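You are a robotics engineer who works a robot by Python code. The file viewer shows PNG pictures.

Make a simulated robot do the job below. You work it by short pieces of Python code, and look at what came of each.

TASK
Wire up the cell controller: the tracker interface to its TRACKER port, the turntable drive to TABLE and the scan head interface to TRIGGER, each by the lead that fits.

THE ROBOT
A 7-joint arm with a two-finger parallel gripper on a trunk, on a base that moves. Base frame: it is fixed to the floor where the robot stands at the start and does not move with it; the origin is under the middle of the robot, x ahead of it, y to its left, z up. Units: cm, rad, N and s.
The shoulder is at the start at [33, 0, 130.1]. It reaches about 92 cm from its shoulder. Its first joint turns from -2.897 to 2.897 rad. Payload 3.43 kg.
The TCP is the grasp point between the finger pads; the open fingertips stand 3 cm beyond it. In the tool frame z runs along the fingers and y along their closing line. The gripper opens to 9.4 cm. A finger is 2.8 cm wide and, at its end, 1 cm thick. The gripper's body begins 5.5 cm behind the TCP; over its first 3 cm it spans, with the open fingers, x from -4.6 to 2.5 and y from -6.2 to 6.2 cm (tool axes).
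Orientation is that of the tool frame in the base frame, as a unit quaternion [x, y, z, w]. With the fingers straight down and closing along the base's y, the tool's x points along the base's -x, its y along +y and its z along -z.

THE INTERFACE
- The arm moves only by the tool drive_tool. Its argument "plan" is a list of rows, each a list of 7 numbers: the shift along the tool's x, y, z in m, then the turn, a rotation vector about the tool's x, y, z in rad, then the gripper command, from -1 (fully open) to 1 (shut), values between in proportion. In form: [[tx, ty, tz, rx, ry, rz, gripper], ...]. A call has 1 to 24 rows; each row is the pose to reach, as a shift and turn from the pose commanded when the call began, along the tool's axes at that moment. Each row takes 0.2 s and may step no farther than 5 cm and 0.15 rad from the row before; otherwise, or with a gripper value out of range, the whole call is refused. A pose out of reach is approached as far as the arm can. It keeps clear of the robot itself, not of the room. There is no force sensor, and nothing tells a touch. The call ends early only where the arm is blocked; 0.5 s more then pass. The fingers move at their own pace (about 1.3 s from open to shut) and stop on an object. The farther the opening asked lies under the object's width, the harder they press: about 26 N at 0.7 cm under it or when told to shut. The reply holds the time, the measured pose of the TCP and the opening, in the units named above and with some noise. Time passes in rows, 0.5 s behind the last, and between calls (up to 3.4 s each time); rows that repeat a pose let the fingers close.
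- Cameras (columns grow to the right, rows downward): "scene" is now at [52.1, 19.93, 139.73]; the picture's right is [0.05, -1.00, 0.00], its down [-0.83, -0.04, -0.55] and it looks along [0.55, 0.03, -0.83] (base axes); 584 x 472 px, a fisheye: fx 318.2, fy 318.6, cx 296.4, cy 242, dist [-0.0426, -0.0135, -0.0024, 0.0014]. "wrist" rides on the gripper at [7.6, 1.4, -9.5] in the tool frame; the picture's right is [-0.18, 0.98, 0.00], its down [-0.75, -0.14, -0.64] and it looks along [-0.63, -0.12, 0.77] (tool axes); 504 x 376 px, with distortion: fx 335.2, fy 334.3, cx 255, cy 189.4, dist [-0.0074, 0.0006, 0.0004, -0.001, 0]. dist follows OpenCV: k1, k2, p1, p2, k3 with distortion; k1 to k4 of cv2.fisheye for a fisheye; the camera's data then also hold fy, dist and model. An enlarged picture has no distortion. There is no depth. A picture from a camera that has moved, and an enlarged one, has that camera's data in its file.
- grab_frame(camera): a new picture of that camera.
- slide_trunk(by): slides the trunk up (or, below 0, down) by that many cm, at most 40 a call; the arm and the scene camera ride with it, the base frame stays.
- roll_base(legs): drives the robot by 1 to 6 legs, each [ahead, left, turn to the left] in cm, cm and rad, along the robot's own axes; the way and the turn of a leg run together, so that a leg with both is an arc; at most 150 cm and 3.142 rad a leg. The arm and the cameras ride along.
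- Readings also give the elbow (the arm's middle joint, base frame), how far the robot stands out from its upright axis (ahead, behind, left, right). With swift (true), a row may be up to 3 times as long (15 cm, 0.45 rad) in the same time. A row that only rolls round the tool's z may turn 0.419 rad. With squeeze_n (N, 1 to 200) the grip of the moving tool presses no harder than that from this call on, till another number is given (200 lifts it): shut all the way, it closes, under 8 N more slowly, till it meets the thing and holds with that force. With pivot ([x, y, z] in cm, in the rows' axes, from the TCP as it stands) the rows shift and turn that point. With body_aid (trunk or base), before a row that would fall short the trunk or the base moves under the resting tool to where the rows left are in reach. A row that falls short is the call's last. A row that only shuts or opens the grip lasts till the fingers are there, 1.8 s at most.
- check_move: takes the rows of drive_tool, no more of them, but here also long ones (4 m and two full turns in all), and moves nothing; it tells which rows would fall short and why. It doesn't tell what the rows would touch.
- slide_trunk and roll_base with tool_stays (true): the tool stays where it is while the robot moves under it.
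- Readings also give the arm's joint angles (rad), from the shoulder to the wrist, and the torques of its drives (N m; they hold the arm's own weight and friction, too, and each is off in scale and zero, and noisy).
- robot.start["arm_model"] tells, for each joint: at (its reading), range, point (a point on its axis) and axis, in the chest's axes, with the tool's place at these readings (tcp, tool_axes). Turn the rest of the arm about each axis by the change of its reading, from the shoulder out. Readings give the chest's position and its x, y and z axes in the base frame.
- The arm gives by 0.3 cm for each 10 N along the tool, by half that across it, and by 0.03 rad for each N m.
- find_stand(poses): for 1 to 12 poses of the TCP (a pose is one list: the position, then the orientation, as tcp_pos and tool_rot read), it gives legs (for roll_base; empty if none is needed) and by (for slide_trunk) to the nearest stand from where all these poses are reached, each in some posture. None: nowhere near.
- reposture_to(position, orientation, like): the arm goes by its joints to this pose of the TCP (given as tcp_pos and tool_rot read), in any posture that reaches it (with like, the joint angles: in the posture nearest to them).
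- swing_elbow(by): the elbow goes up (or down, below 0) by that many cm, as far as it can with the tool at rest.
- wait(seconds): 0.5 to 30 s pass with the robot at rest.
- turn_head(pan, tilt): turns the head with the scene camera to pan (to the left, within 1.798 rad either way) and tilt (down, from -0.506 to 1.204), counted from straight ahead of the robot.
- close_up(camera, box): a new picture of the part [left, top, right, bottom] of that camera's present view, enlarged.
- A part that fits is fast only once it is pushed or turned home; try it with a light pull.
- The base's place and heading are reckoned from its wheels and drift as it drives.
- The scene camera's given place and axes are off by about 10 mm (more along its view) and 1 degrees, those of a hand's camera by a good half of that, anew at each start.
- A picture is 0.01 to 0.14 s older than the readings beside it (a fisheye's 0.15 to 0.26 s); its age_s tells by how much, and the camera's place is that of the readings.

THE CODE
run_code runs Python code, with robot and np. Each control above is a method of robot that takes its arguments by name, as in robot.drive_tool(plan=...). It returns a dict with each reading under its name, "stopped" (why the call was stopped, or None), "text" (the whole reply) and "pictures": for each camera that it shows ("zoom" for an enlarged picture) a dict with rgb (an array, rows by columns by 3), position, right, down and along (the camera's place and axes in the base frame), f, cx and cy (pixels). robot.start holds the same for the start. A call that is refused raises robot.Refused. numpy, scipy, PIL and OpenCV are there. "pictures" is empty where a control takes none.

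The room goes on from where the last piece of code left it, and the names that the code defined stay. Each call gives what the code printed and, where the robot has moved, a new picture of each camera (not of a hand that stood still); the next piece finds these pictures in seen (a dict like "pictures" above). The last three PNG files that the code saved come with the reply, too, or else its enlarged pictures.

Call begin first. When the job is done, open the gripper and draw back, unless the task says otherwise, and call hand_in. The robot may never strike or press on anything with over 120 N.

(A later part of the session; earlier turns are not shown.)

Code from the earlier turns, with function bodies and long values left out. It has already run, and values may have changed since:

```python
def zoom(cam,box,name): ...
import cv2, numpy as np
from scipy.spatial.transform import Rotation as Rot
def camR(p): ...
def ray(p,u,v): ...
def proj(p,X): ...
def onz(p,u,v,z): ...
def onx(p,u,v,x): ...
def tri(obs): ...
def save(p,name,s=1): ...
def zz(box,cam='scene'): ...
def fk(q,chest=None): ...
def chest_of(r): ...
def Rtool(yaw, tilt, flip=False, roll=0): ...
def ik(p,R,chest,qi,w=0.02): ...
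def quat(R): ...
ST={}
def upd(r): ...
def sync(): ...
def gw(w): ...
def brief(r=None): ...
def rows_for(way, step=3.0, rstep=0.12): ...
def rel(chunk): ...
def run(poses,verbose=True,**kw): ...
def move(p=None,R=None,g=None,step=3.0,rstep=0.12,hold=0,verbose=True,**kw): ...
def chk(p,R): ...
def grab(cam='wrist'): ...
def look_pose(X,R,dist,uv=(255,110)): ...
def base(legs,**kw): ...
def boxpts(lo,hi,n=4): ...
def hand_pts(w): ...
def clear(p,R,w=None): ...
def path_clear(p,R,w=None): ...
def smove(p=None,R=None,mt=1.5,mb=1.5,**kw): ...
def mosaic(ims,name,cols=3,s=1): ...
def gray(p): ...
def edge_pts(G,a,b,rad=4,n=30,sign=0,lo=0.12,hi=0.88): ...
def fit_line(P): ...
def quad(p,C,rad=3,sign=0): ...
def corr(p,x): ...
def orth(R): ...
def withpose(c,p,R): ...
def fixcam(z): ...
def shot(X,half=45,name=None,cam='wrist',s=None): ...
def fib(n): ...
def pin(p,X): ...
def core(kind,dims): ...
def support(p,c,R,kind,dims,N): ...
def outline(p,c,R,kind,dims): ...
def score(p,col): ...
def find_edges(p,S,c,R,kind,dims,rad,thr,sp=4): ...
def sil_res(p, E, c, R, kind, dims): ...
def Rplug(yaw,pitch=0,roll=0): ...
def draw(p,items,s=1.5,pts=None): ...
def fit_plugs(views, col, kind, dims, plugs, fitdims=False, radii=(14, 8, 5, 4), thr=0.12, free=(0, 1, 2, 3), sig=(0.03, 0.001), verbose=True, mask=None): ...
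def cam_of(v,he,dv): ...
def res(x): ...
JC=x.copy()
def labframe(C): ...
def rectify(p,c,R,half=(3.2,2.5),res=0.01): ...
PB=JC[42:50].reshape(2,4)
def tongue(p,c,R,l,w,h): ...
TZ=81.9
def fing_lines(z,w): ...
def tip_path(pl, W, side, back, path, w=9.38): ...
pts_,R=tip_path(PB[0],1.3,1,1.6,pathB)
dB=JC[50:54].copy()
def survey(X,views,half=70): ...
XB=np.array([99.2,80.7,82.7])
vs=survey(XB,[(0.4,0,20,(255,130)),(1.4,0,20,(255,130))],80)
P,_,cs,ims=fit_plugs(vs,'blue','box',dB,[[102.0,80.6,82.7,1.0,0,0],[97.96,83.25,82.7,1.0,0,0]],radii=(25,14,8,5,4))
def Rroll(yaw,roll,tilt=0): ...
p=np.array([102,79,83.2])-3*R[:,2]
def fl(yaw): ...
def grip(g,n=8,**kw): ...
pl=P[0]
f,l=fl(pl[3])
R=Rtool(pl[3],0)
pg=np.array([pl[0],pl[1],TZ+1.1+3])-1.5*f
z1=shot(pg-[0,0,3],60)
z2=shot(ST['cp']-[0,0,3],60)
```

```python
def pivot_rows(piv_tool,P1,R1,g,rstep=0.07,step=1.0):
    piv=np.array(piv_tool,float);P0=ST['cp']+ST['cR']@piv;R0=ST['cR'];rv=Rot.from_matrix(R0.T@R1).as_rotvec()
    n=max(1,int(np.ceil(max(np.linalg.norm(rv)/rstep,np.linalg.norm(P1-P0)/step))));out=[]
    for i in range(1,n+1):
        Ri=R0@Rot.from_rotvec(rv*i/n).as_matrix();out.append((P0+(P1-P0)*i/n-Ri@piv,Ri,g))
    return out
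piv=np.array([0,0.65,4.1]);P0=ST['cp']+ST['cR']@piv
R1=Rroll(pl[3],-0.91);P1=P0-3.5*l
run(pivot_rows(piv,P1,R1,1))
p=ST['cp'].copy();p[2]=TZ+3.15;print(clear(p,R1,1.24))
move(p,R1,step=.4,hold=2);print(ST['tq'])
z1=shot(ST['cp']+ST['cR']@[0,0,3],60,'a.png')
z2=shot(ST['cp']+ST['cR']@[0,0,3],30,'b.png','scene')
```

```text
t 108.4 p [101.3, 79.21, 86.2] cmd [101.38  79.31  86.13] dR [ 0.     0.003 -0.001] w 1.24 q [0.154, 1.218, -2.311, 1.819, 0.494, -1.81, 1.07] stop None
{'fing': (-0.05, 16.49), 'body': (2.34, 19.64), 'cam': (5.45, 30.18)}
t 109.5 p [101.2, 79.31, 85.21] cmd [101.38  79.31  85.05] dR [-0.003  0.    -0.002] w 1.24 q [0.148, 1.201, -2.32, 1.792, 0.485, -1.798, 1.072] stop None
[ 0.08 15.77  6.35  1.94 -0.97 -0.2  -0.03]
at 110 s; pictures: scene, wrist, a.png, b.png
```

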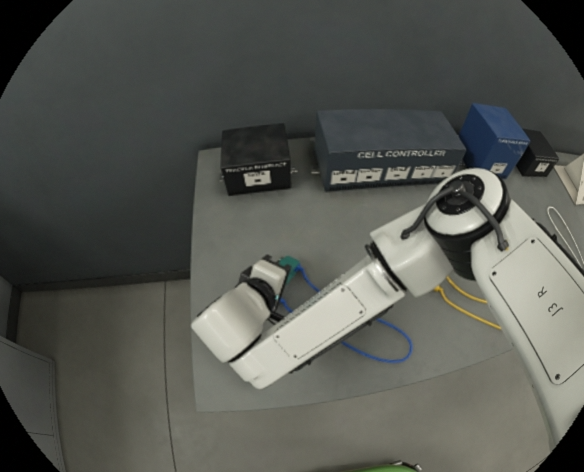

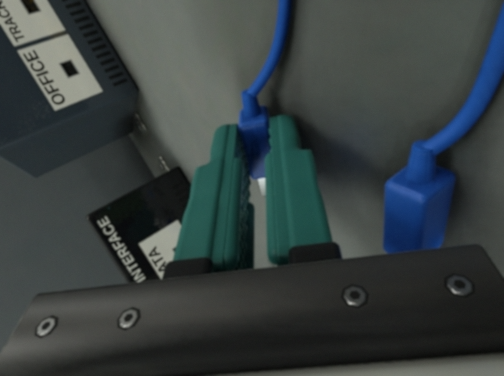

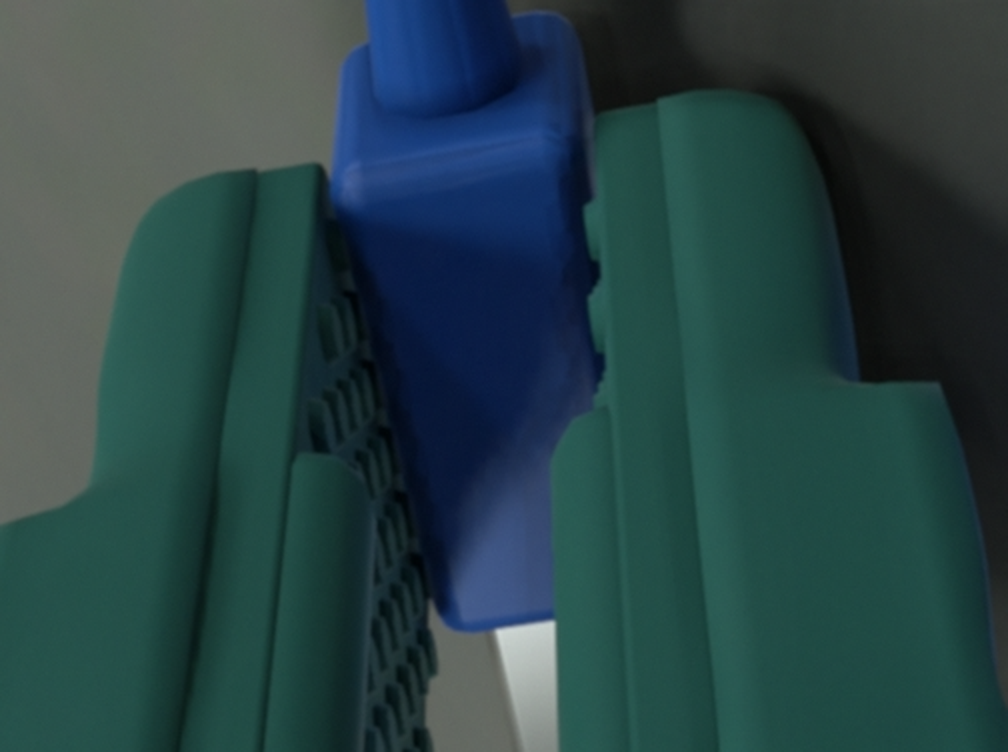

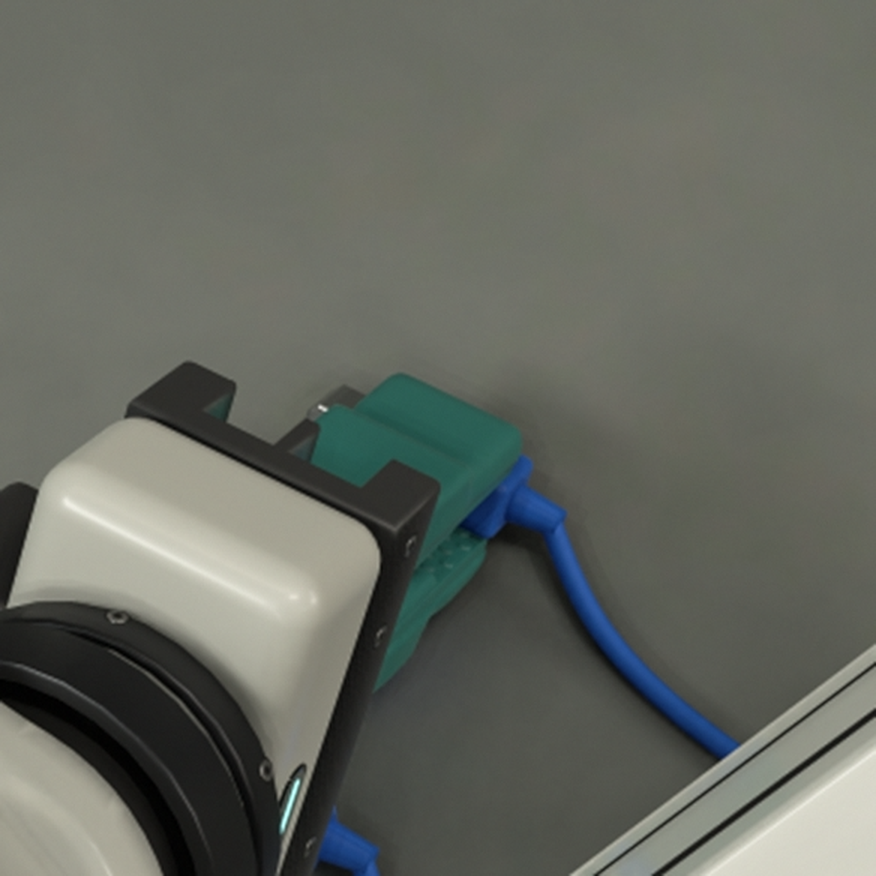

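```python
Xp=ST['cp']+ST['cR']@[0,0,3.3]
grip(gw(1.75),4);print(ST['tq'])
z1=shot(Xp,60)
move(ST['cp']+1.0*l+[0,0,0.1],step=.3,hold=1)
z2=shot(Xp,60)
move(ST['cp']+1.0*l+[0,0,0.6],step=.5,hold=1)
z3=shot(Xp,60)
mosaic([z1,z2,z3],'a.png',3)
```

```text
t 110.9 p [101.24, 79.25, 85.3] cmd [101.38  79.31  85.05] dR [-0.005 -0.006 -0.002] w 1.59 q [0.147, 1.203, -2.32, 1.791, 0.483, -1.803, 1.073] stop None
[-0.81 13.24  5.65  2.68 -0.53  0.84  0.07]
t 112.1 p [100.59, 79.77, 85.38] cmd [100.55  79.87  85.15] dR [-0.007 -0.003 -0.004] w 1.67 q [0.136, 1.192, -2.313, 1.798, 0.485, -1.824, 1.082] stop None
t 113.0 p [99.67, 80.46, 85.85] cmd [99.72 80.42 85.75] dR [-0.003  0.    -0.002] w 1.72 q [0.122, 1.196, -2.306, 1.827, 0.503, -1.847, 1.098] stop None
at 113 s; pictures: scene, wrist, a.png
```

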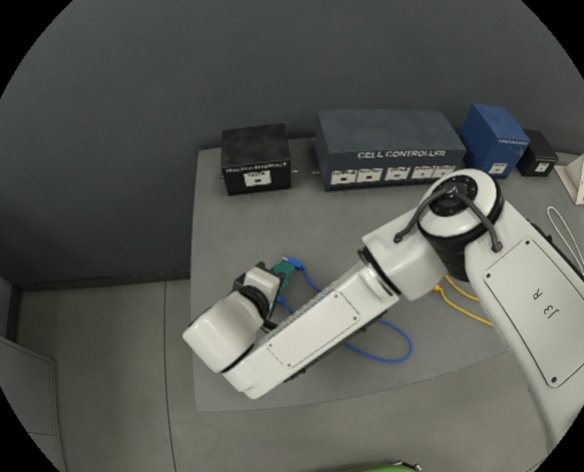

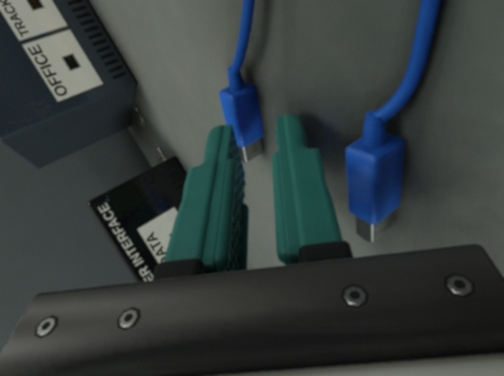

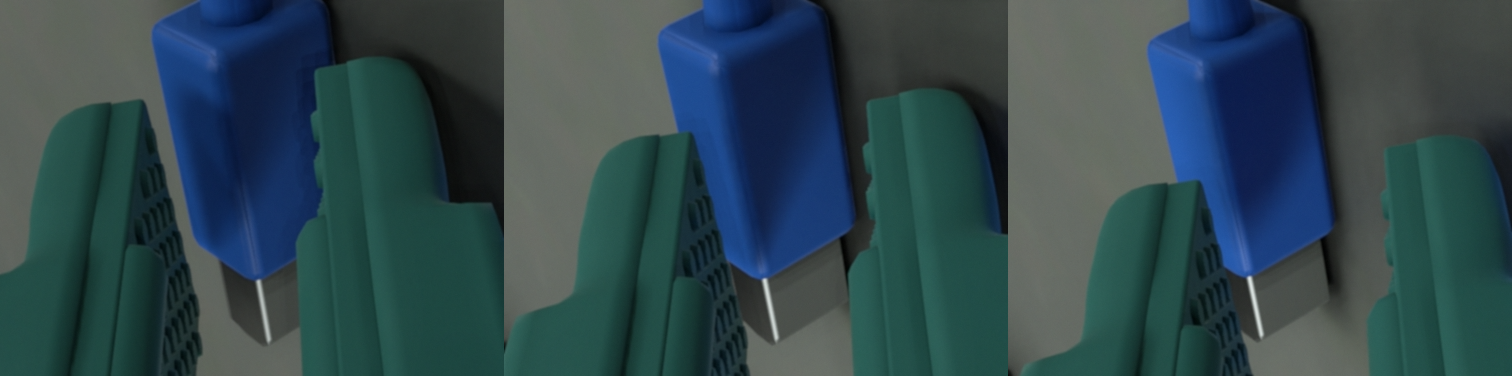

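```python
move(ST['cp']+[0,0,4],step=1.5)
smove([98,79,91],Rtool(1.0,0),g=-1)
XB=np.array([100.5,79.5,82.7])
vs=survey(XB,[(1.4,0,20,(255,130)),(0.4,0,20,(255,130))],100)
mosaic(vs,'a.png',2,1.5)
def plug_corners(L,W,H,tl,tw,th):
    return np.vstack([boxpts([-L,-W/2,-H/2],[0,W/2,H/2],2),boxpts([0,-tw/2,-th/2],[tl,tw/2,th/2],2)])
def grasp_in_plug(T,back,hgt,H):
    # TCP and tool axes in the plug frame: lowest finger corner 'back' behind the shoulder, hgt above the table
    R=Rtool(0,T);corner=np.array([-back,0,-H/2+hgt])
    return corner-R@np.array([1.4,0,3.0]),R
CB=plug_corners(3.0,1.3,1.6,1.3,0.8,1.2)
def nose_down(nose,yaw,phi,rho,gp,gR,C,gap=0.1):
    Rp=Rplug(yaw,-phi,rho);c=np.array([nose[0],nose[1],0.])-Rp@[1.3,0,0];c[2]=TZ+gap-(C@Rp.T)[:,2].min()
    return c+Rp@gp,Rp@gR
for T in (0.7,0.85):
  gp,gR=grasp_in_plug(T,2.2,0.2,1.6)
  for phi in (0.7,0.9):
    for rho in (-1.5,1.5):
        p,R=nose_down([104,79],1.0,phi,rho,gp,gR,CB);q,e=ik(p,R,chest_of(ST['r']),ST['q'])
        print(T,phi,rho,p,R[:,2],clear(p,R,2.8),q,round(e,2))
```

```text
t 114.3 p [99.6, 80.33, 89.85] cmd [99.72 80.42 89.75] dR [-0.003  0.    -0.002] w 1.72 q [0.152, 1.248, -2.258, 1.927, 0.534, -1.909, 1.079] stop None
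t 116.3 p [98.03, 79.03, 90.87] cmd [98. 79. 91.] dR [ 0.006  0.001 -0.001] w 9.38 q [0.539, 1.246, -1.915, 2.039, 1.121, -1.422, 0.578] stop None
0.7 0.7 -1.5 [100.082  77.692  85.288] [ 0.889 -0.027 -0.456] {'fing': (-0.53, 17.44), 'body': (0.71, 23.63), 'cam': (8.37, 26.67)} [ 0.408  1.144 -2.546  1.863 -0.241 -1.599  0.223] 0.0
0.7 0.7 1.5 [104.441  74.893  85.288] [-0.395  0.797 -0.456] {'fing': (-0.53, 12.72), 'body': (0.71, 1.86), 'cam': (10.57, 17.11)} [ 0.584  0.791 -1.24   1.154  1.837 -1.544  0.472] 0.0
0.7 0.9 -1.5 [100.433  78.239  85.805] [ 0.835 -0.111 -0.538] {'fing': (-0.06, 16.99), 'body': (2.15, 22.45), 'cam': (10.98, 25.36)} [ 0.276  1.261 -2.546  1.921  0.036 -1.628  0.171] 0.0
0.7 0.9 1.5 [104.792  75.44   85.805] [-0.449  0.714 -0.538] {'fing': (-0.06, 11.93), 'body': (2.15, 1.69), 'cam': (12.76, 15.66)} [ 0.534  0.853 -1.283  1.155  1.811 -1.562  0.666] 0.0
0.85 0.7 -1.5 [100.023  77.295  85.581] [ 0.848  0.103 -0.52 ] {'fing': (-0.32, 17.44), 'body': (1.53, 23.14), 'cam': (8.55, 25.21)} [ 0.528  1.168 -2.546  1.913 -0.325 -1.402  0.166] 0.0
0.85 0.7 1.5 [104.105  74.674  85.581] [-0.26   0.814 -0.52 ] {'fing': (-0.32, 13.72), 'body': (1.53, 5.17), 'cam': (11.06, 19.13)} [ 0.747  0.746 -1.348  1.386  1.736 -1.396  0.59 ] 0.0
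0.85 0.9 -1.5 [100.41   77.898  86.165] [ 0.787  0.007 -0.618] {'fing': (0.18, 16.99), 'body': (3.16, 21.9), 'cam': (11.25, 23.88)} [ 0.372  1.303 -2.546  1.979 -0.023 -1.452  0.126] 0.0
0.85 0.9 1.5 [104.492  75.276  86.165] [-0.321  0.718 -0.618] {'fing': (0.18, 12.84), 'body': (3.16, 4.24), 'cam': (13.39, 17.62)} [ 0.681  0.825 -1.388  1.391  1.702 -1.42   0.795] 0.0
at 120 s; pictures: scene, wrist, a.png
```

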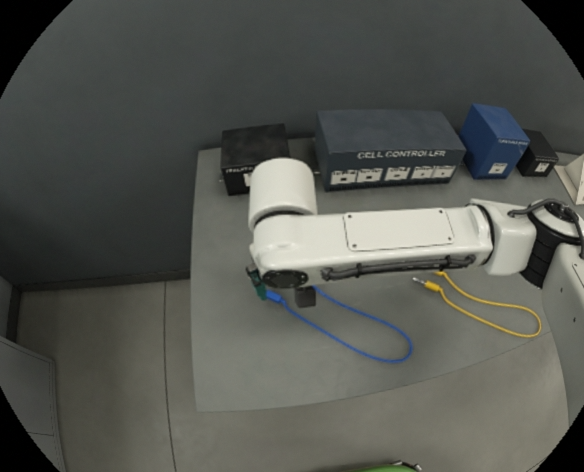

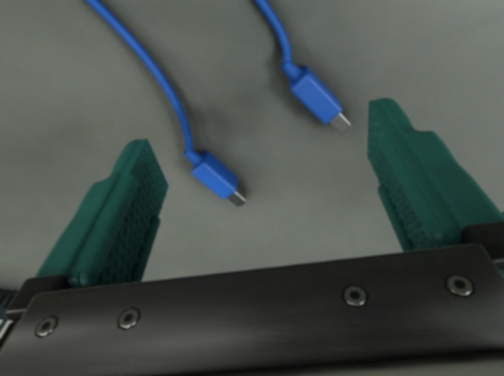

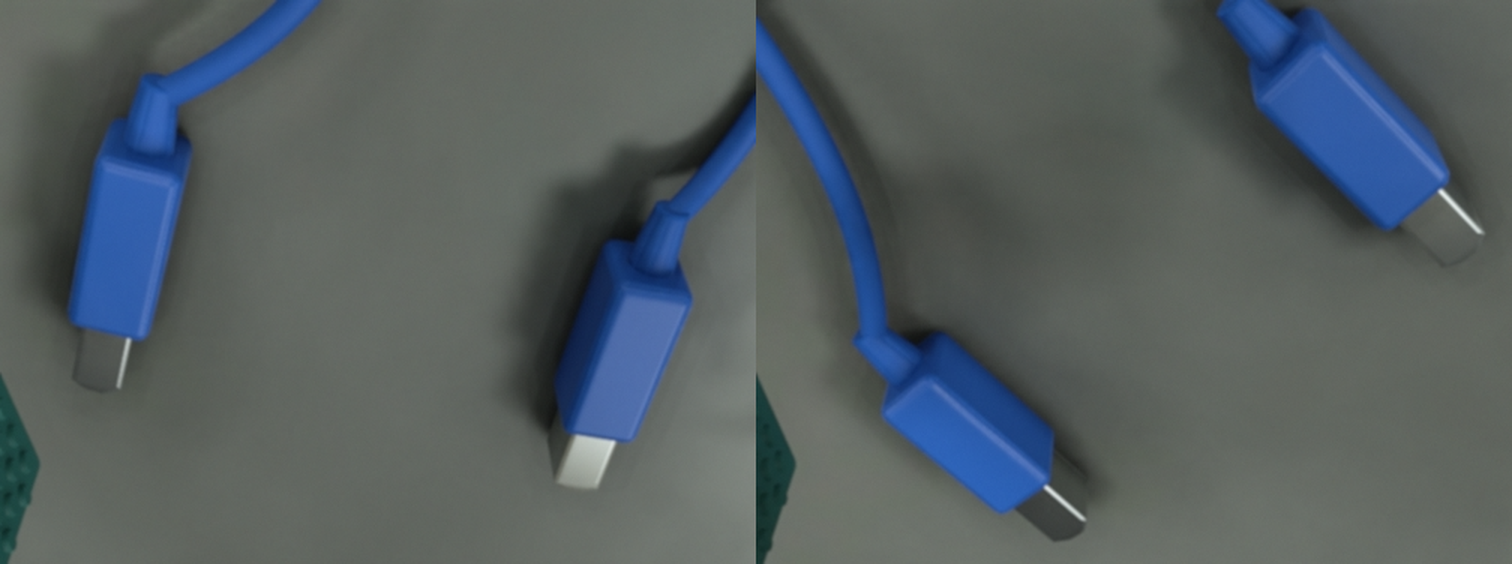

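```python
def rough(v,front,rear,ztop):
    a=onz(v,*front,ztop);b=onz(v,*rear,ztop);return a,np.arctan2(*(a-b)[[1,0]])
a,ya=rough(vs[0],(108/1.5,328/1.5),(137/1.5,170/1.5),TZ+1.55)
P,_,cs,ims=fit_plugs(vs,'blue','box',dB,[[a[0],a[1],82.7,ya,0,0],[97.96,83.3,82.7,1.0,0,0]],radii=(20,14,8,5,4))
mosaic(ims,'a.png',2)
for T in (0.75,):
  gp,gR=grasp_in_plug(T,2.6,0.2,1.6)
  Rp=Rplug(P[0,3]);print('grasp',clear(P[0,:3]+Rp@gp,Rp@gR,2.6),ik(P[0,:3]+Rp@gp,Rp@gR,chest_of(ST['r']),ST['q']))
  for phi in (1.0,1.15):
    for rho in (-1.5,):
        p,R=nose_down([105,76],1.0,phi,rho,gp,gR,CB);q,e=ik(p,R,chest_of(ST['r']),ST['q'])
        print(T,phi,rho,p,R[:,2],clear(p,R,2.8),q,round(e,2)); chk(p,R)
```

```text
plugs [[104.731  78.486  82.726   0.913   0.      0.   ]
 [ 97.96   83.24   82.727   1.009   0.      0.   ]] dims [3.018 1.325 1.606 0.225] med 0.16 n 345 view shifts [[0.0, 0.02, -0.0], [-0.01, -0.01, 0.01]]
grasp {'fing': (0.23, 15.21), 'body': (5.7, 15.96), 'cam': (3.11, 25.67)} (array([ 1.011,  0.998, -2.188,  1.952,  0.426, -0.624,  0.525]), np.float64(3.2500804043572164e-05))
0.75 1.0 -1.5 [101.506  75.265  86.476] [ 0.79  -0.121 -0.602] {'fing': (0.6, 15.87), 'body': (3.55, 20.78), 'cam': (12.6, 23.26)} [ 0.361  1.323 -2.546  1.976  0.074 -1.538  0.06 ] 0.0
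every row is in reach
0.75 1.15 -1.5 [101.863  75.821  86.745] [ 0.739 -0.2   -0.643] {'fing': (0.99, 15.5), 'body': (4.6, 19.81), 'cam': (14.09, 22.03)} [ 0.252  1.404 -2.546  1.984  0.288 -1.532  0.02 ] 0.0
every row is in reach
at 120 s; pictures: scene, wrist, a.png
```

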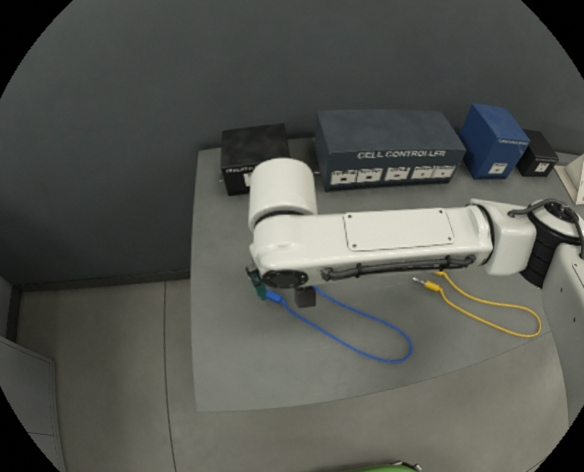

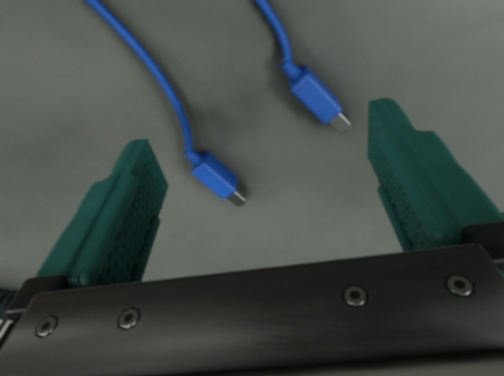

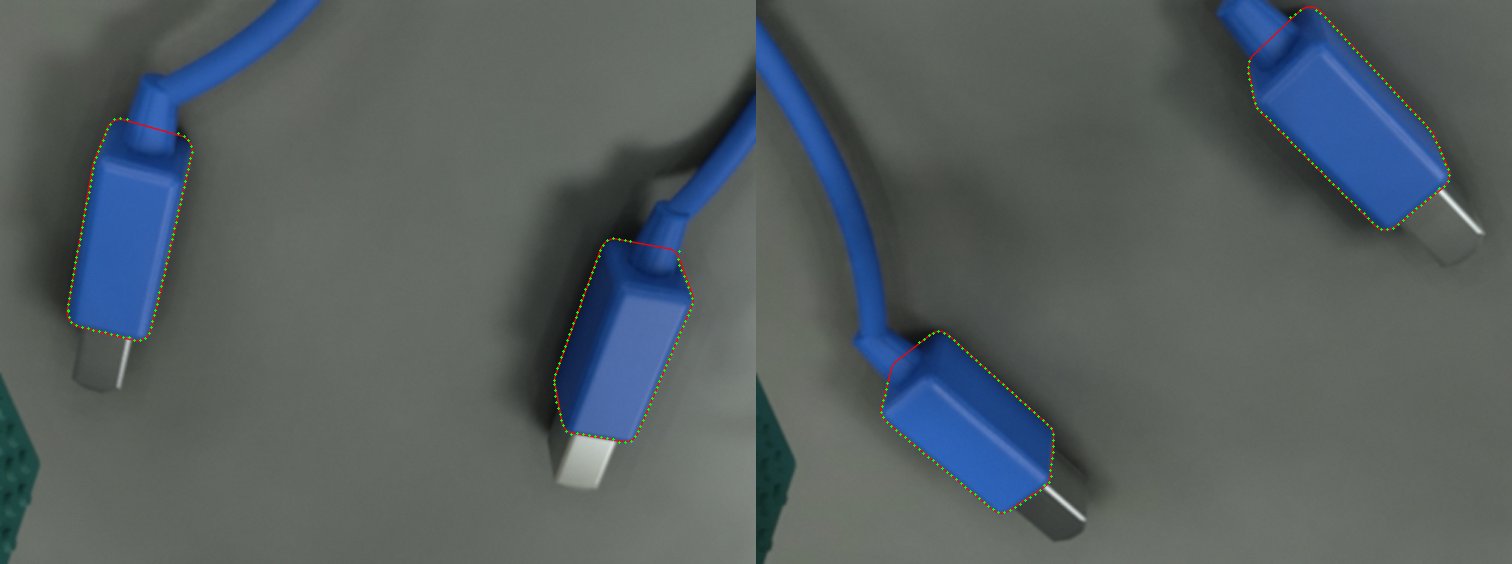

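```python
def pick(pl,gp,gR,wopen,sq=None,up=3.0):
    Rp=Rplug(pl[3]);p=np.array(pl[:3])+Rp@gp;R=Rp@gR
    smove(p+[0,0,up],R,g=gw(wopen),hold=4,verbose=False)
    move(p+[0,0,0.6],R,step=1,verbose=False);move(p,R,step=.3,hold=1);print(ST['tq'])
    grip(1,6,**({'squeeze_n':sq} if sq else {}));print(ST['tq'])
    return p,R
gp,gR=grasp_in_plug(0.75,2.6,0.2,1.6)
pl=P[0].copy();pl[2]=TZ+0.8
pick(pl,gp,gR,2.7,15)
z1=shot(ST['cp']+ST['cR']@[0,0,3],70)
move(ST['cp']+[0,0,4.5],step=1)
pN,RN=nose_down([105.5,77.5],1.05,1.05,-1.5,gp,gR,CB)
smove(pN+[0,0,2.5],RN,rstep=0.08)
move(pN,RN,step=.6,hold=1);print(ST['tq'])
z2=shot(ST['cp']+ST['cR']@[0,0,3],70)
mosaic([z1,z2],'a.png',2,1.5)
z3=shot(ST['cp']+ST['cR']@[0,0,3],30,'b.png','scene')
```

```text
t 124.6 p [102.43, 75.57, 85.21] cmd [102.52  75.62  85.25] dR [ 0.003 -0.     0.004] w 2.68 q [1.012, 1.005, -2.197, 1.955, 0.414, -0.614, 0.541] stop None
[ 0.05 11.67  7.34  5.63 -1.13  0.71  0.  ]
t 127.8 p [102.42, 75.58, 85.2] cmd [102.52  75.62  85.25] dR [ 0.004 -0.001  0.001] w 1.23 q [1.012, 1.005, -2.197, 1.955, 0.415, -0.614, 0.539] stop None
[ 0.29 12.23  7.1   5.03 -0.99  0.48 -0.01]
t 129.1 p [102.43, 75.63, 89.67] cmd [102.52  75.62  89.75] dR [ 0.001 -0.     0.   ] w 1.23 q [1.011, 1.075, -2.152, 2.066, 0.464, -0.689, 0.569] stop None
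t 134.1 p [102.02, 76.77, 89.07] cmd [102.15  76.78  89.08] dR [ 0.001 -0.004  0.001] w 1.23 q [0.449, 1.251, -2.405, 2.014, 0.049, -1.571, -0.199] stop None
t 135.7 p [102.16, 76.78, 86.48] cmd [102.15  76.78  86.58] dR [ 0.002 -0.002 -0.001] w 1.23 q [0.476, 1.164, -2.4, 1.934, -0.017, -1.538, -0.243] stop None
[-0.23 14.36  6.86  3.37 -1.38 -0.49  0.02]
at 136 s; pictures: scene, wrist, a.png, b.png
```

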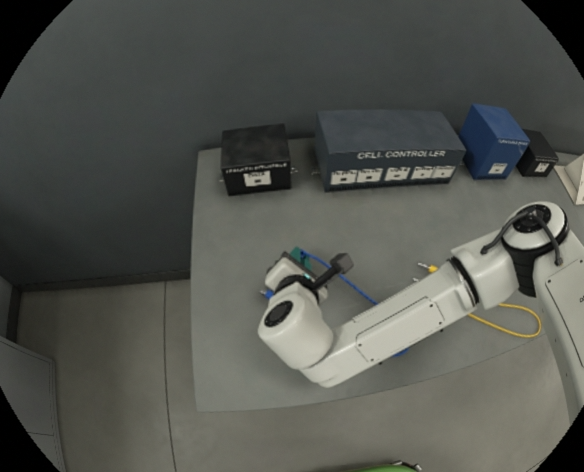

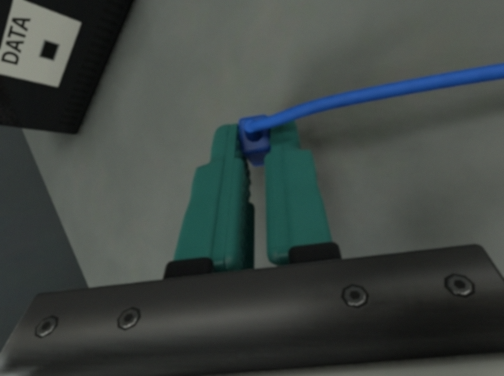

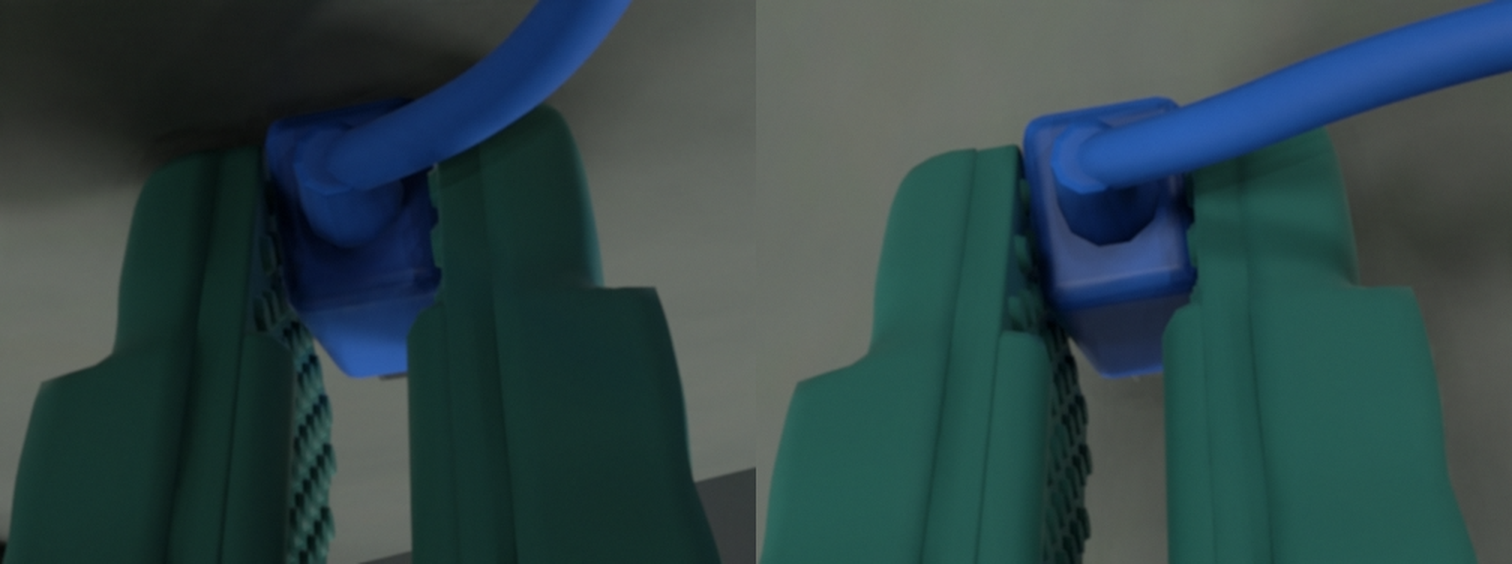

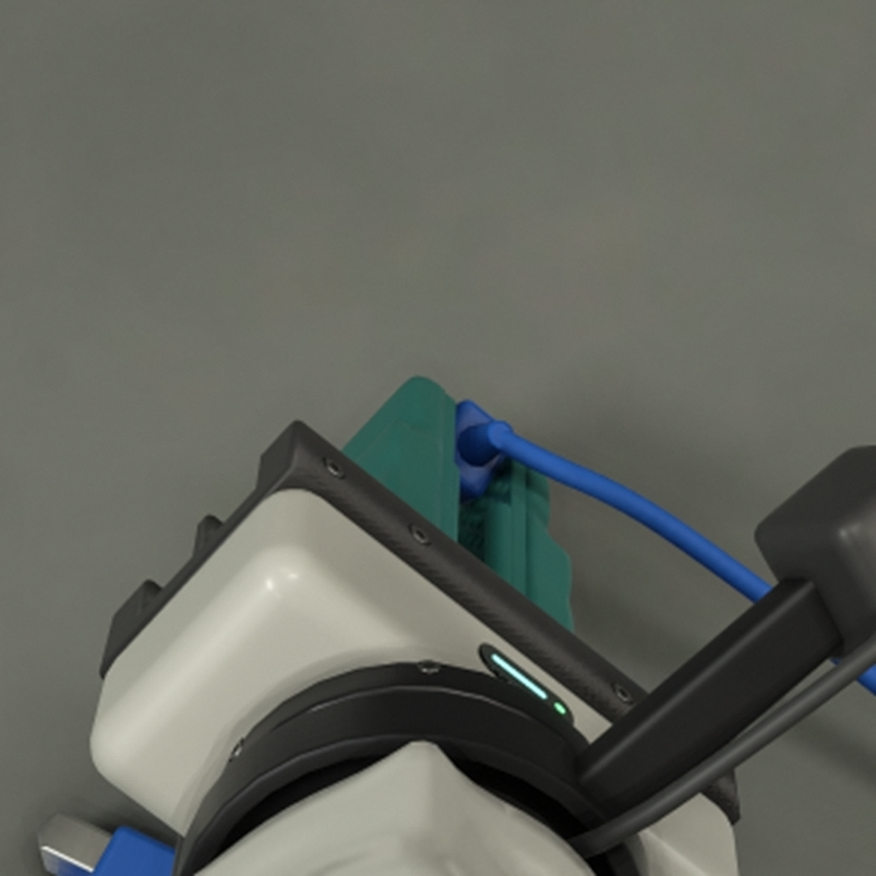

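```python
Xp=ST['cp']+ST['cR']@[0,0,3.0]
grip(gw(3.0),5)
z1=shot(Xp,80)
f,l=fl(1.05)
move(ST['cp']-0.8*f,step=.3,hold=1)
z2=shot(Xp,80)
move(ST['cp']+1.5*l-0.6*f,step=.4,hold=1)
z3=shot(Xp,80)
move(ST['cp']+1.5*l+[0,0,0.5],step=.4,hold=1)
z4=shot(Xp,80)
mosaic([z1,z2,z3,z4],'a.png',2,1.3)
```

```text
t 137.5 p [102.11, 76.82, 86.59] cmd [102.15  76.78  86.58] dR [ 0.002 -0.002 -0.001] w 3.02 q [0.476, 1.164, -2.398, 1.936, -0.016, -1.538, -0.243] stop None
t 138.5 p [101.57, 76.07, 86.56] cmd [101.76  76.08  86.58] dR [ 0.002 -0.002 -0.001] w 3.02 q [0.497, 1.168, -2.417, 1.953, -0.031, -1.539, -0.239] stop None
t 140.0 p [100.04, 76.31, 86.58] cmd [100.16  76.31  86.58] dR [ 0.004 -0.003  0.   ] w 3.02 q [0.497, 1.152, -2.431, 1.983, -0.047, -1.581, -0.232] stop None
t 141.1 p [98.86, 76.97, 87.18] cmd [98.85 77.06 87.08] dR [ 0.002 -0.002 -0.001] w 3.02 q [0.489, 1.138, -2.428, 2.014, -0.049, -1.628, -0.234] stop None
at 141 s; pictures: scene, wrist, a.png
```

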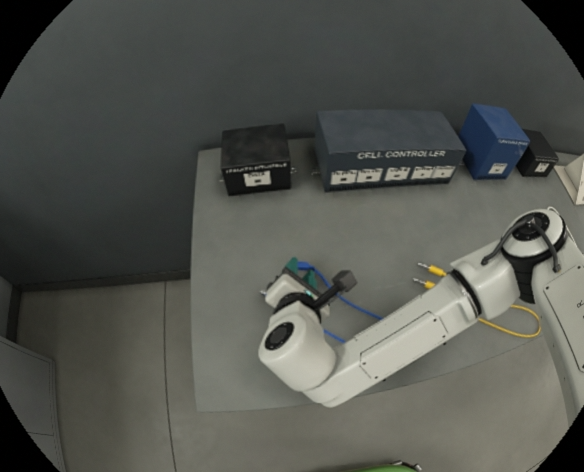

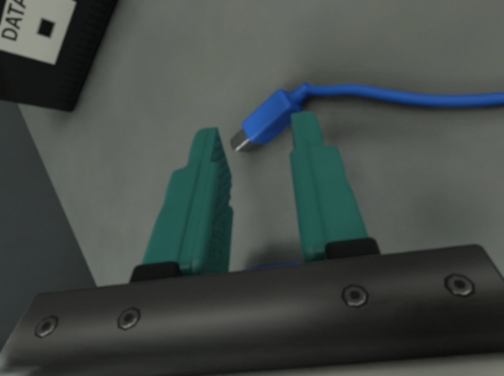

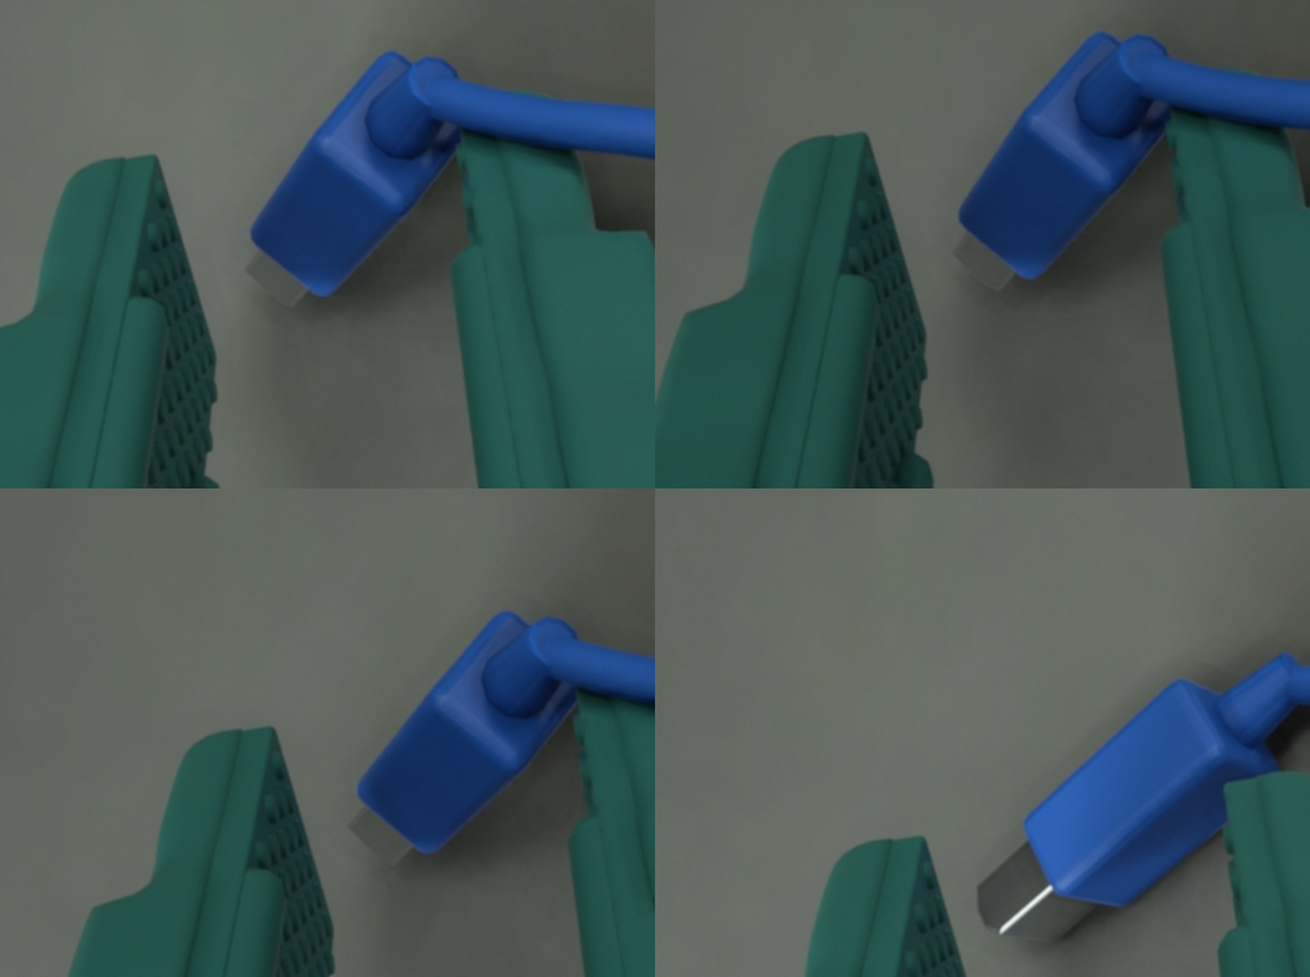

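```python
Rp=Rplug(1.05,-1.05,-1.5);c0=pN-Rp@gp;print(c0)
def multi_fit(z,col,kind,dims,inits,**kw):
    best=[]
    for x in inits:
        try:
            P_,_,cs,ims=fit_plugs([z],col,kind,dims,[x],free=range(6),verbose=False,**kw)
        except Exception as ex: continue
        E=find_edges(z,score(z,col),P_[0,:3],Rplug(*P_[0,3:]),kind,dims,4,.12);e=sil_res(z,E,P_[0,:3],Rplug(*P_[0,3:]),kind,dims)
        best.append((int((np.abs(e)<0.8).sum()),P_[0],ims[0]))
    best.sort(key=lambda t:-t[0]);return best
out=[]
a=onz(z1,290/1.3,262/1.3,TZ+1.4)
b=multi_fit(z1,'blue','box',dB,[[*a,y,-.7,r] for y in (1.0,1.4) for r in (-1.5,-1.0,-2.0)],radii=(25,14,8,5,4));print([(n,p) for n,p,_ in b]);out.append(b[0][2])
a=onz(z4,1075/1.3-504,880/1.3-376,TZ+.8)
b=multi_fit(z4,'blue','box',dB,[[*a,y,0,r] for y in (1.3,1.6) for r in (0,1.57)],radii=(25,14,8,5,4));print([(n,p) for n,p,_ in b]);out.append(b[0][2])
mosaic(out,'a.png',2)
```

```text
[105.178  76.939  83.347]
[(104, array([105.996,  77.295,  82.785,   1.129,  -0.563,  -0.683])), (74, array([107.4  ,  78.564,  80.589,   1.266,  -0.422,  -2.164])), (69, array([107.469,  78.598,  80.548,   1.264,  -0.406,  -2.183])), (66, array([105.43 ,  77.479,  83.856,   1.737,   0.355,  -0.715])), (50, array([105.352,  77.296,  84.219,   1.689,   0.315,  -0.937])), (36, array([106.432,  77.82 ,  81.112,   2.715,  -0.923,   0.884]))]
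[(109, array([103.657,  77.562,  82.735,   1.337,   0.008,  -0.018])), (109, array([103.657,  77.562,  82.735,   1.337,   0.008,  -0.018])), (80, array([103.854,  77.738,  82.472,   1.39 ,   0.092,   1.358])), (71, array([103.912,  77.842,  82.441,   1.479,   0.229,   0.641]))]
at 141 s; pictures: a.png
```

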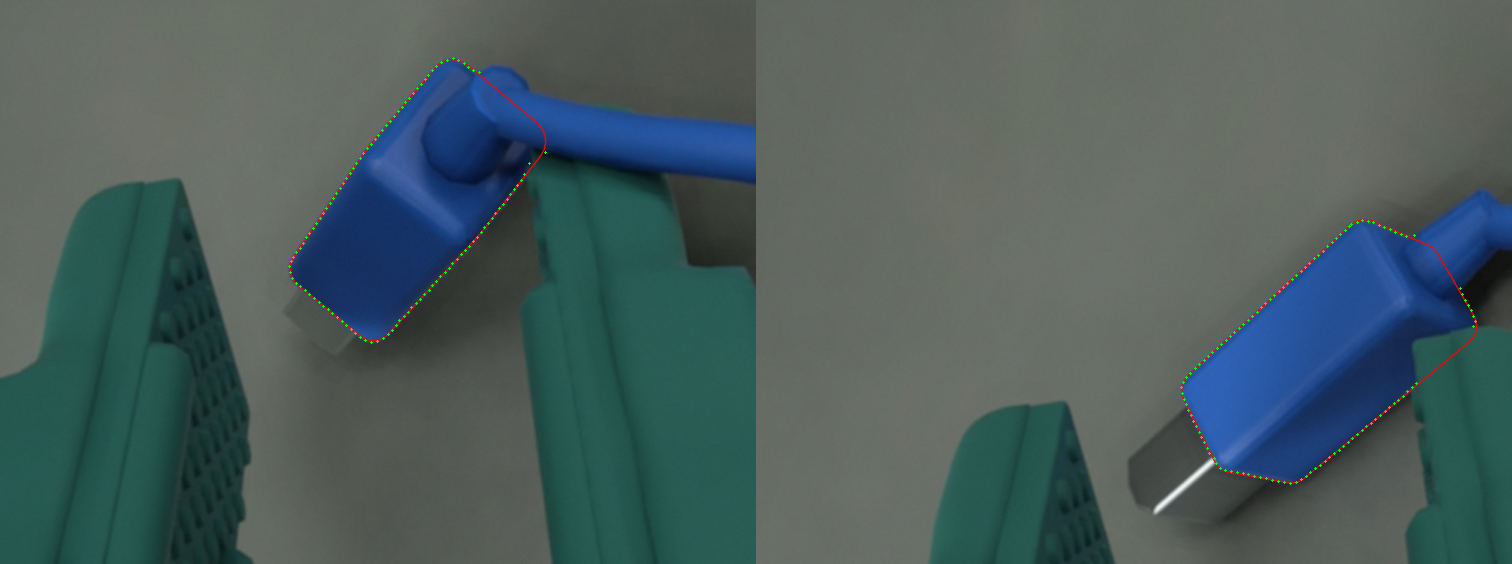

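```python
move(ST['cp']+[0,0,4],step=1.5,verbose=False)
smove([100,76,91],Rtool(1.0,0),g=-1,verbose=False)
XB=np.array([103.3,76.2,82.7])
vs=survey(XB,[(0.8,0,19,(255,130)),(1.7,0,19,(255,130))],60)
P,_,cs,ims=fit_plugs(vs,'blue','box',dB,[[103.66,77.56,82.7,1.337,0,0]],radii=(20,14,8,5,4))
mosaic(ims,'a.png',2)
def roll_setup(pl,W,H,sgn,a0,overlap,shift=0.0,sq=8,back=1.5):
    # sgn=+1: hand leans to the plug's left. Grips the top strip, rolls by a0, sets the edge on the table.
    f,l=fl(pl[3]);R=Rtool(pl[3],0);ov=H-overlap
    pg=np.array([pl[0],pl[1],TZ+ov+3])-back*f
    smove(pg+[0,0,2.5],R,g=gw(W+1.2),hold=4,verbose=False);move(pg,R,step=1,hold=1,verbose=False)
    grip(1,6,squeeze_n=sq)
    move(pg+[0,0,0.9],R,step=.5,verbose=False)
    piv=np.array([0,sgn*W/2,3+ov]);O=pg+R@piv+shift*l;O[2]=TZ
    R1=Rroll(pl[3],-sgn*a0)
    run(pivot_rows(piv,O+[0,0,0.7],R1,1),verbose=False)
    move(O+[0,0,0.03]-R1@piv,R1,step=.3,hold=2);print(ST['tq'],clear(ST['cp'],R1,W)['fing'])
    return dict(O=O,f=f,l=l,yaw=pl[3],sgn=sgn,W=W,H=H,s=ov)
def Upose(c,a,th,w,s=None,dv=0.03):
    s=c['s'] if s is None else s
    u=s*np.sin(a)-c['W']*np.cos(a);v=s*np.cos(a)+c['W']*np.sin(a)+dv
    U=c['O']+c['sgn']*u*c['l']+[0,0,v];R=Rroll(c['yaw'],-c['sgn']*th)
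    return U-R@np.array([0,-c['sgn']*w/2,3.0]),R
D=np.radians
c=roll_setup(P[0],1.3,1.6,1,D(46),0.48)
Xp=c['O']+[0,0,1];zs_=[shot(Xp,60)]
save(zs_[0],'b.png',1.5)
```

```text
plugs [[103.63   77.566  82.686   1.333   0.      0.   ]] dims [3.018 1.325 1.606 0.225] med 0.32 n 297 view shifts [[-0.0, -0.03, -0.0], [-0.02, 0.02, 0.0]]
t 153.8 p [103.21, 76.14, 86.01] cmd [103.28  76.11  86.02] dR [ 0.002  0.001 -0.   ] w 1.24 q [0.581, 0.956, -1.735, 1.785, 0.941, -1.564, -0.089] stop None
t 158.4 p [100.07, 76.91, 85.42] cmd [100.2   76.85  85.26] dR [ 0.003  0.    -0.001] w 1.24 q [0.634, 0.89, -2.229, 1.918, -0.077, -1.607, 0.37] stop None
[-0.21 11.28  6.55  5.33 -1.31 -0.25 -0.02] (0.02, 17.69)
at 158 s; pictures: scene, wrist, a.png, b.png
```

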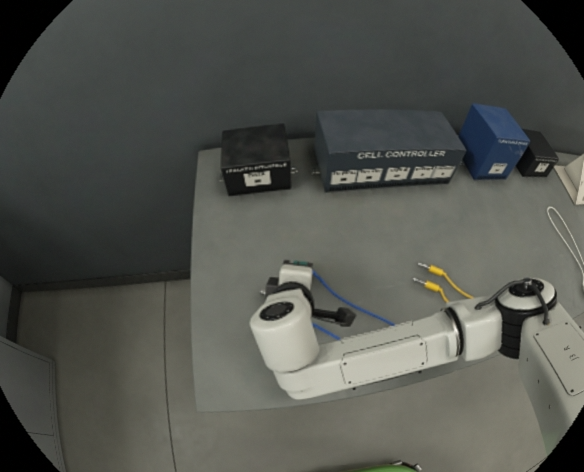

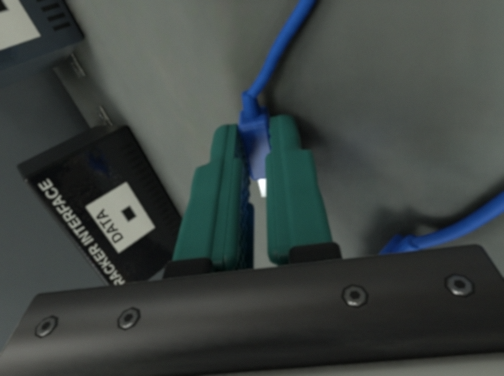

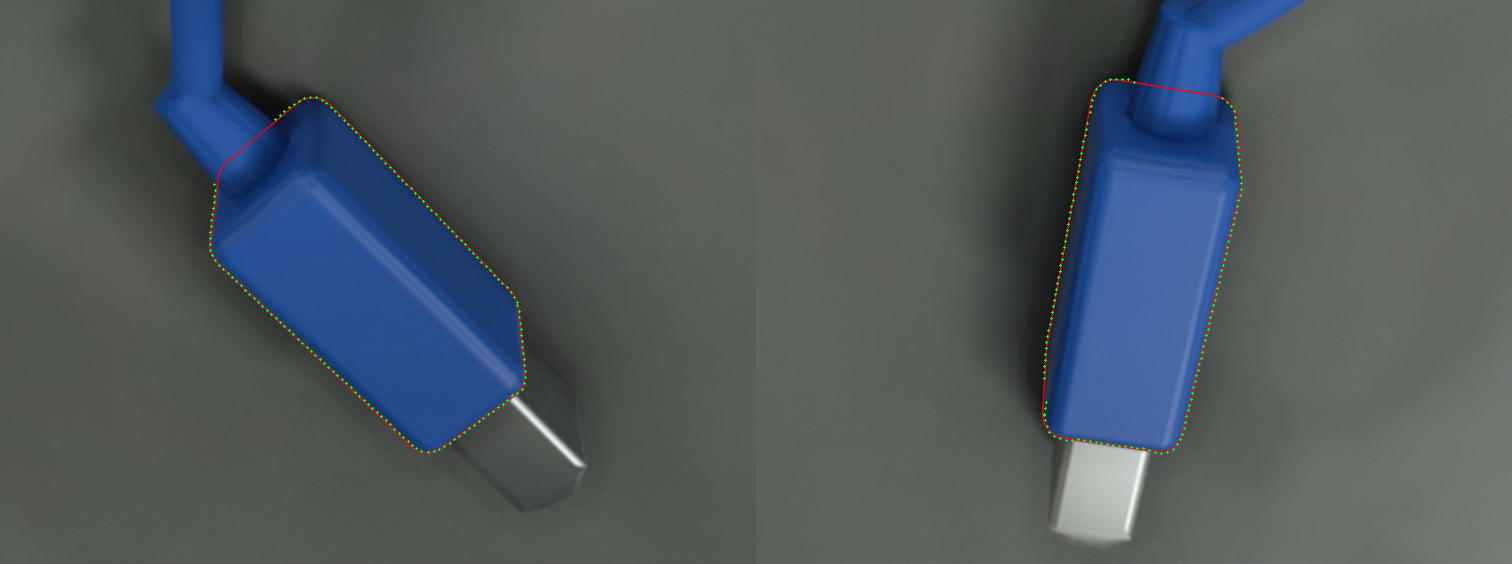

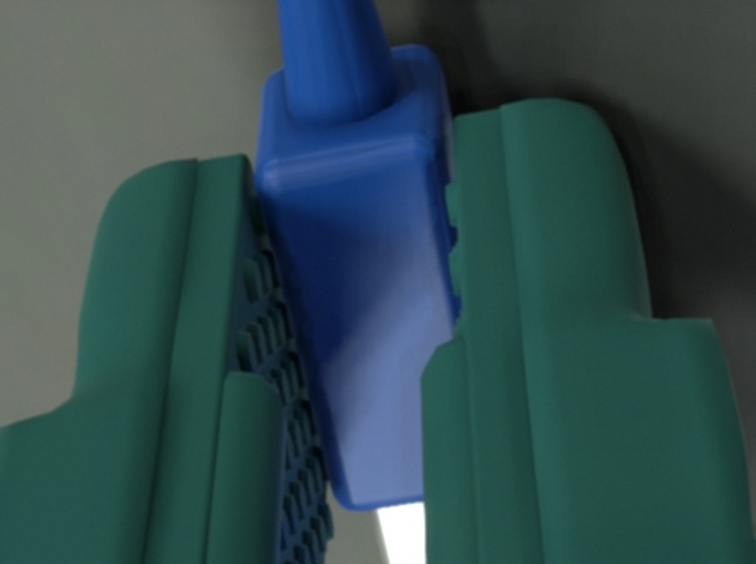

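```python
def Ustep(c,a,th,w,lead=0,n=3,**kw):
    p,R=Upose(c,D(a),D(th),w,**kw);g=gw(w)
    p0,R0=ST['cp'],ST['cR'];rv=Rot.from_matrix(R0.T@R).as_rotvec()
    n=max(n,int(np.ceil(np.linalg.norm(rv)/0.08)))
    rows=[(p0,R0,g)]*lead+[(p0+(p-p0)*i/n,R0@Rot.from_rotvec(rv*i/n).as_matrix(),g) for i in range(1,n+1)]
    run(rows+[rows[-1]],verbose=False);print(a,th,w,ST['w'],clear(p,R,w)['fing'],ST['tq'])
Ustep(c,46,38,1.65,lead=1,n=2);zs_.append(shot(Xp,60))
Ustep(c,48,31,2.1,n=2);zs_.append(shot(Xp,60))
Ustep(c,52,24,2.6,n=2);zs_.append(shot(Xp,60))
mosaic(zs_,'a.png',2,1.3)
```

```text
46 38 1.65 1.58 (0.05, 17.59) [-0.08 10.43  5.32  5.9  -0.72  0.02  0.  ]
48 31 2.1 2.08 (0.1, 17.57) [ 0.07 11.44  6.75  5.79 -1.09 -0.02 -0.04]
52 24 2.6 2.6 (0.24, 17.63) [-0.38 12.28  7.2   5.19 -1.27 -0.13 -0.07]
at 161 s; pictures: scene, wrist, a.png
```

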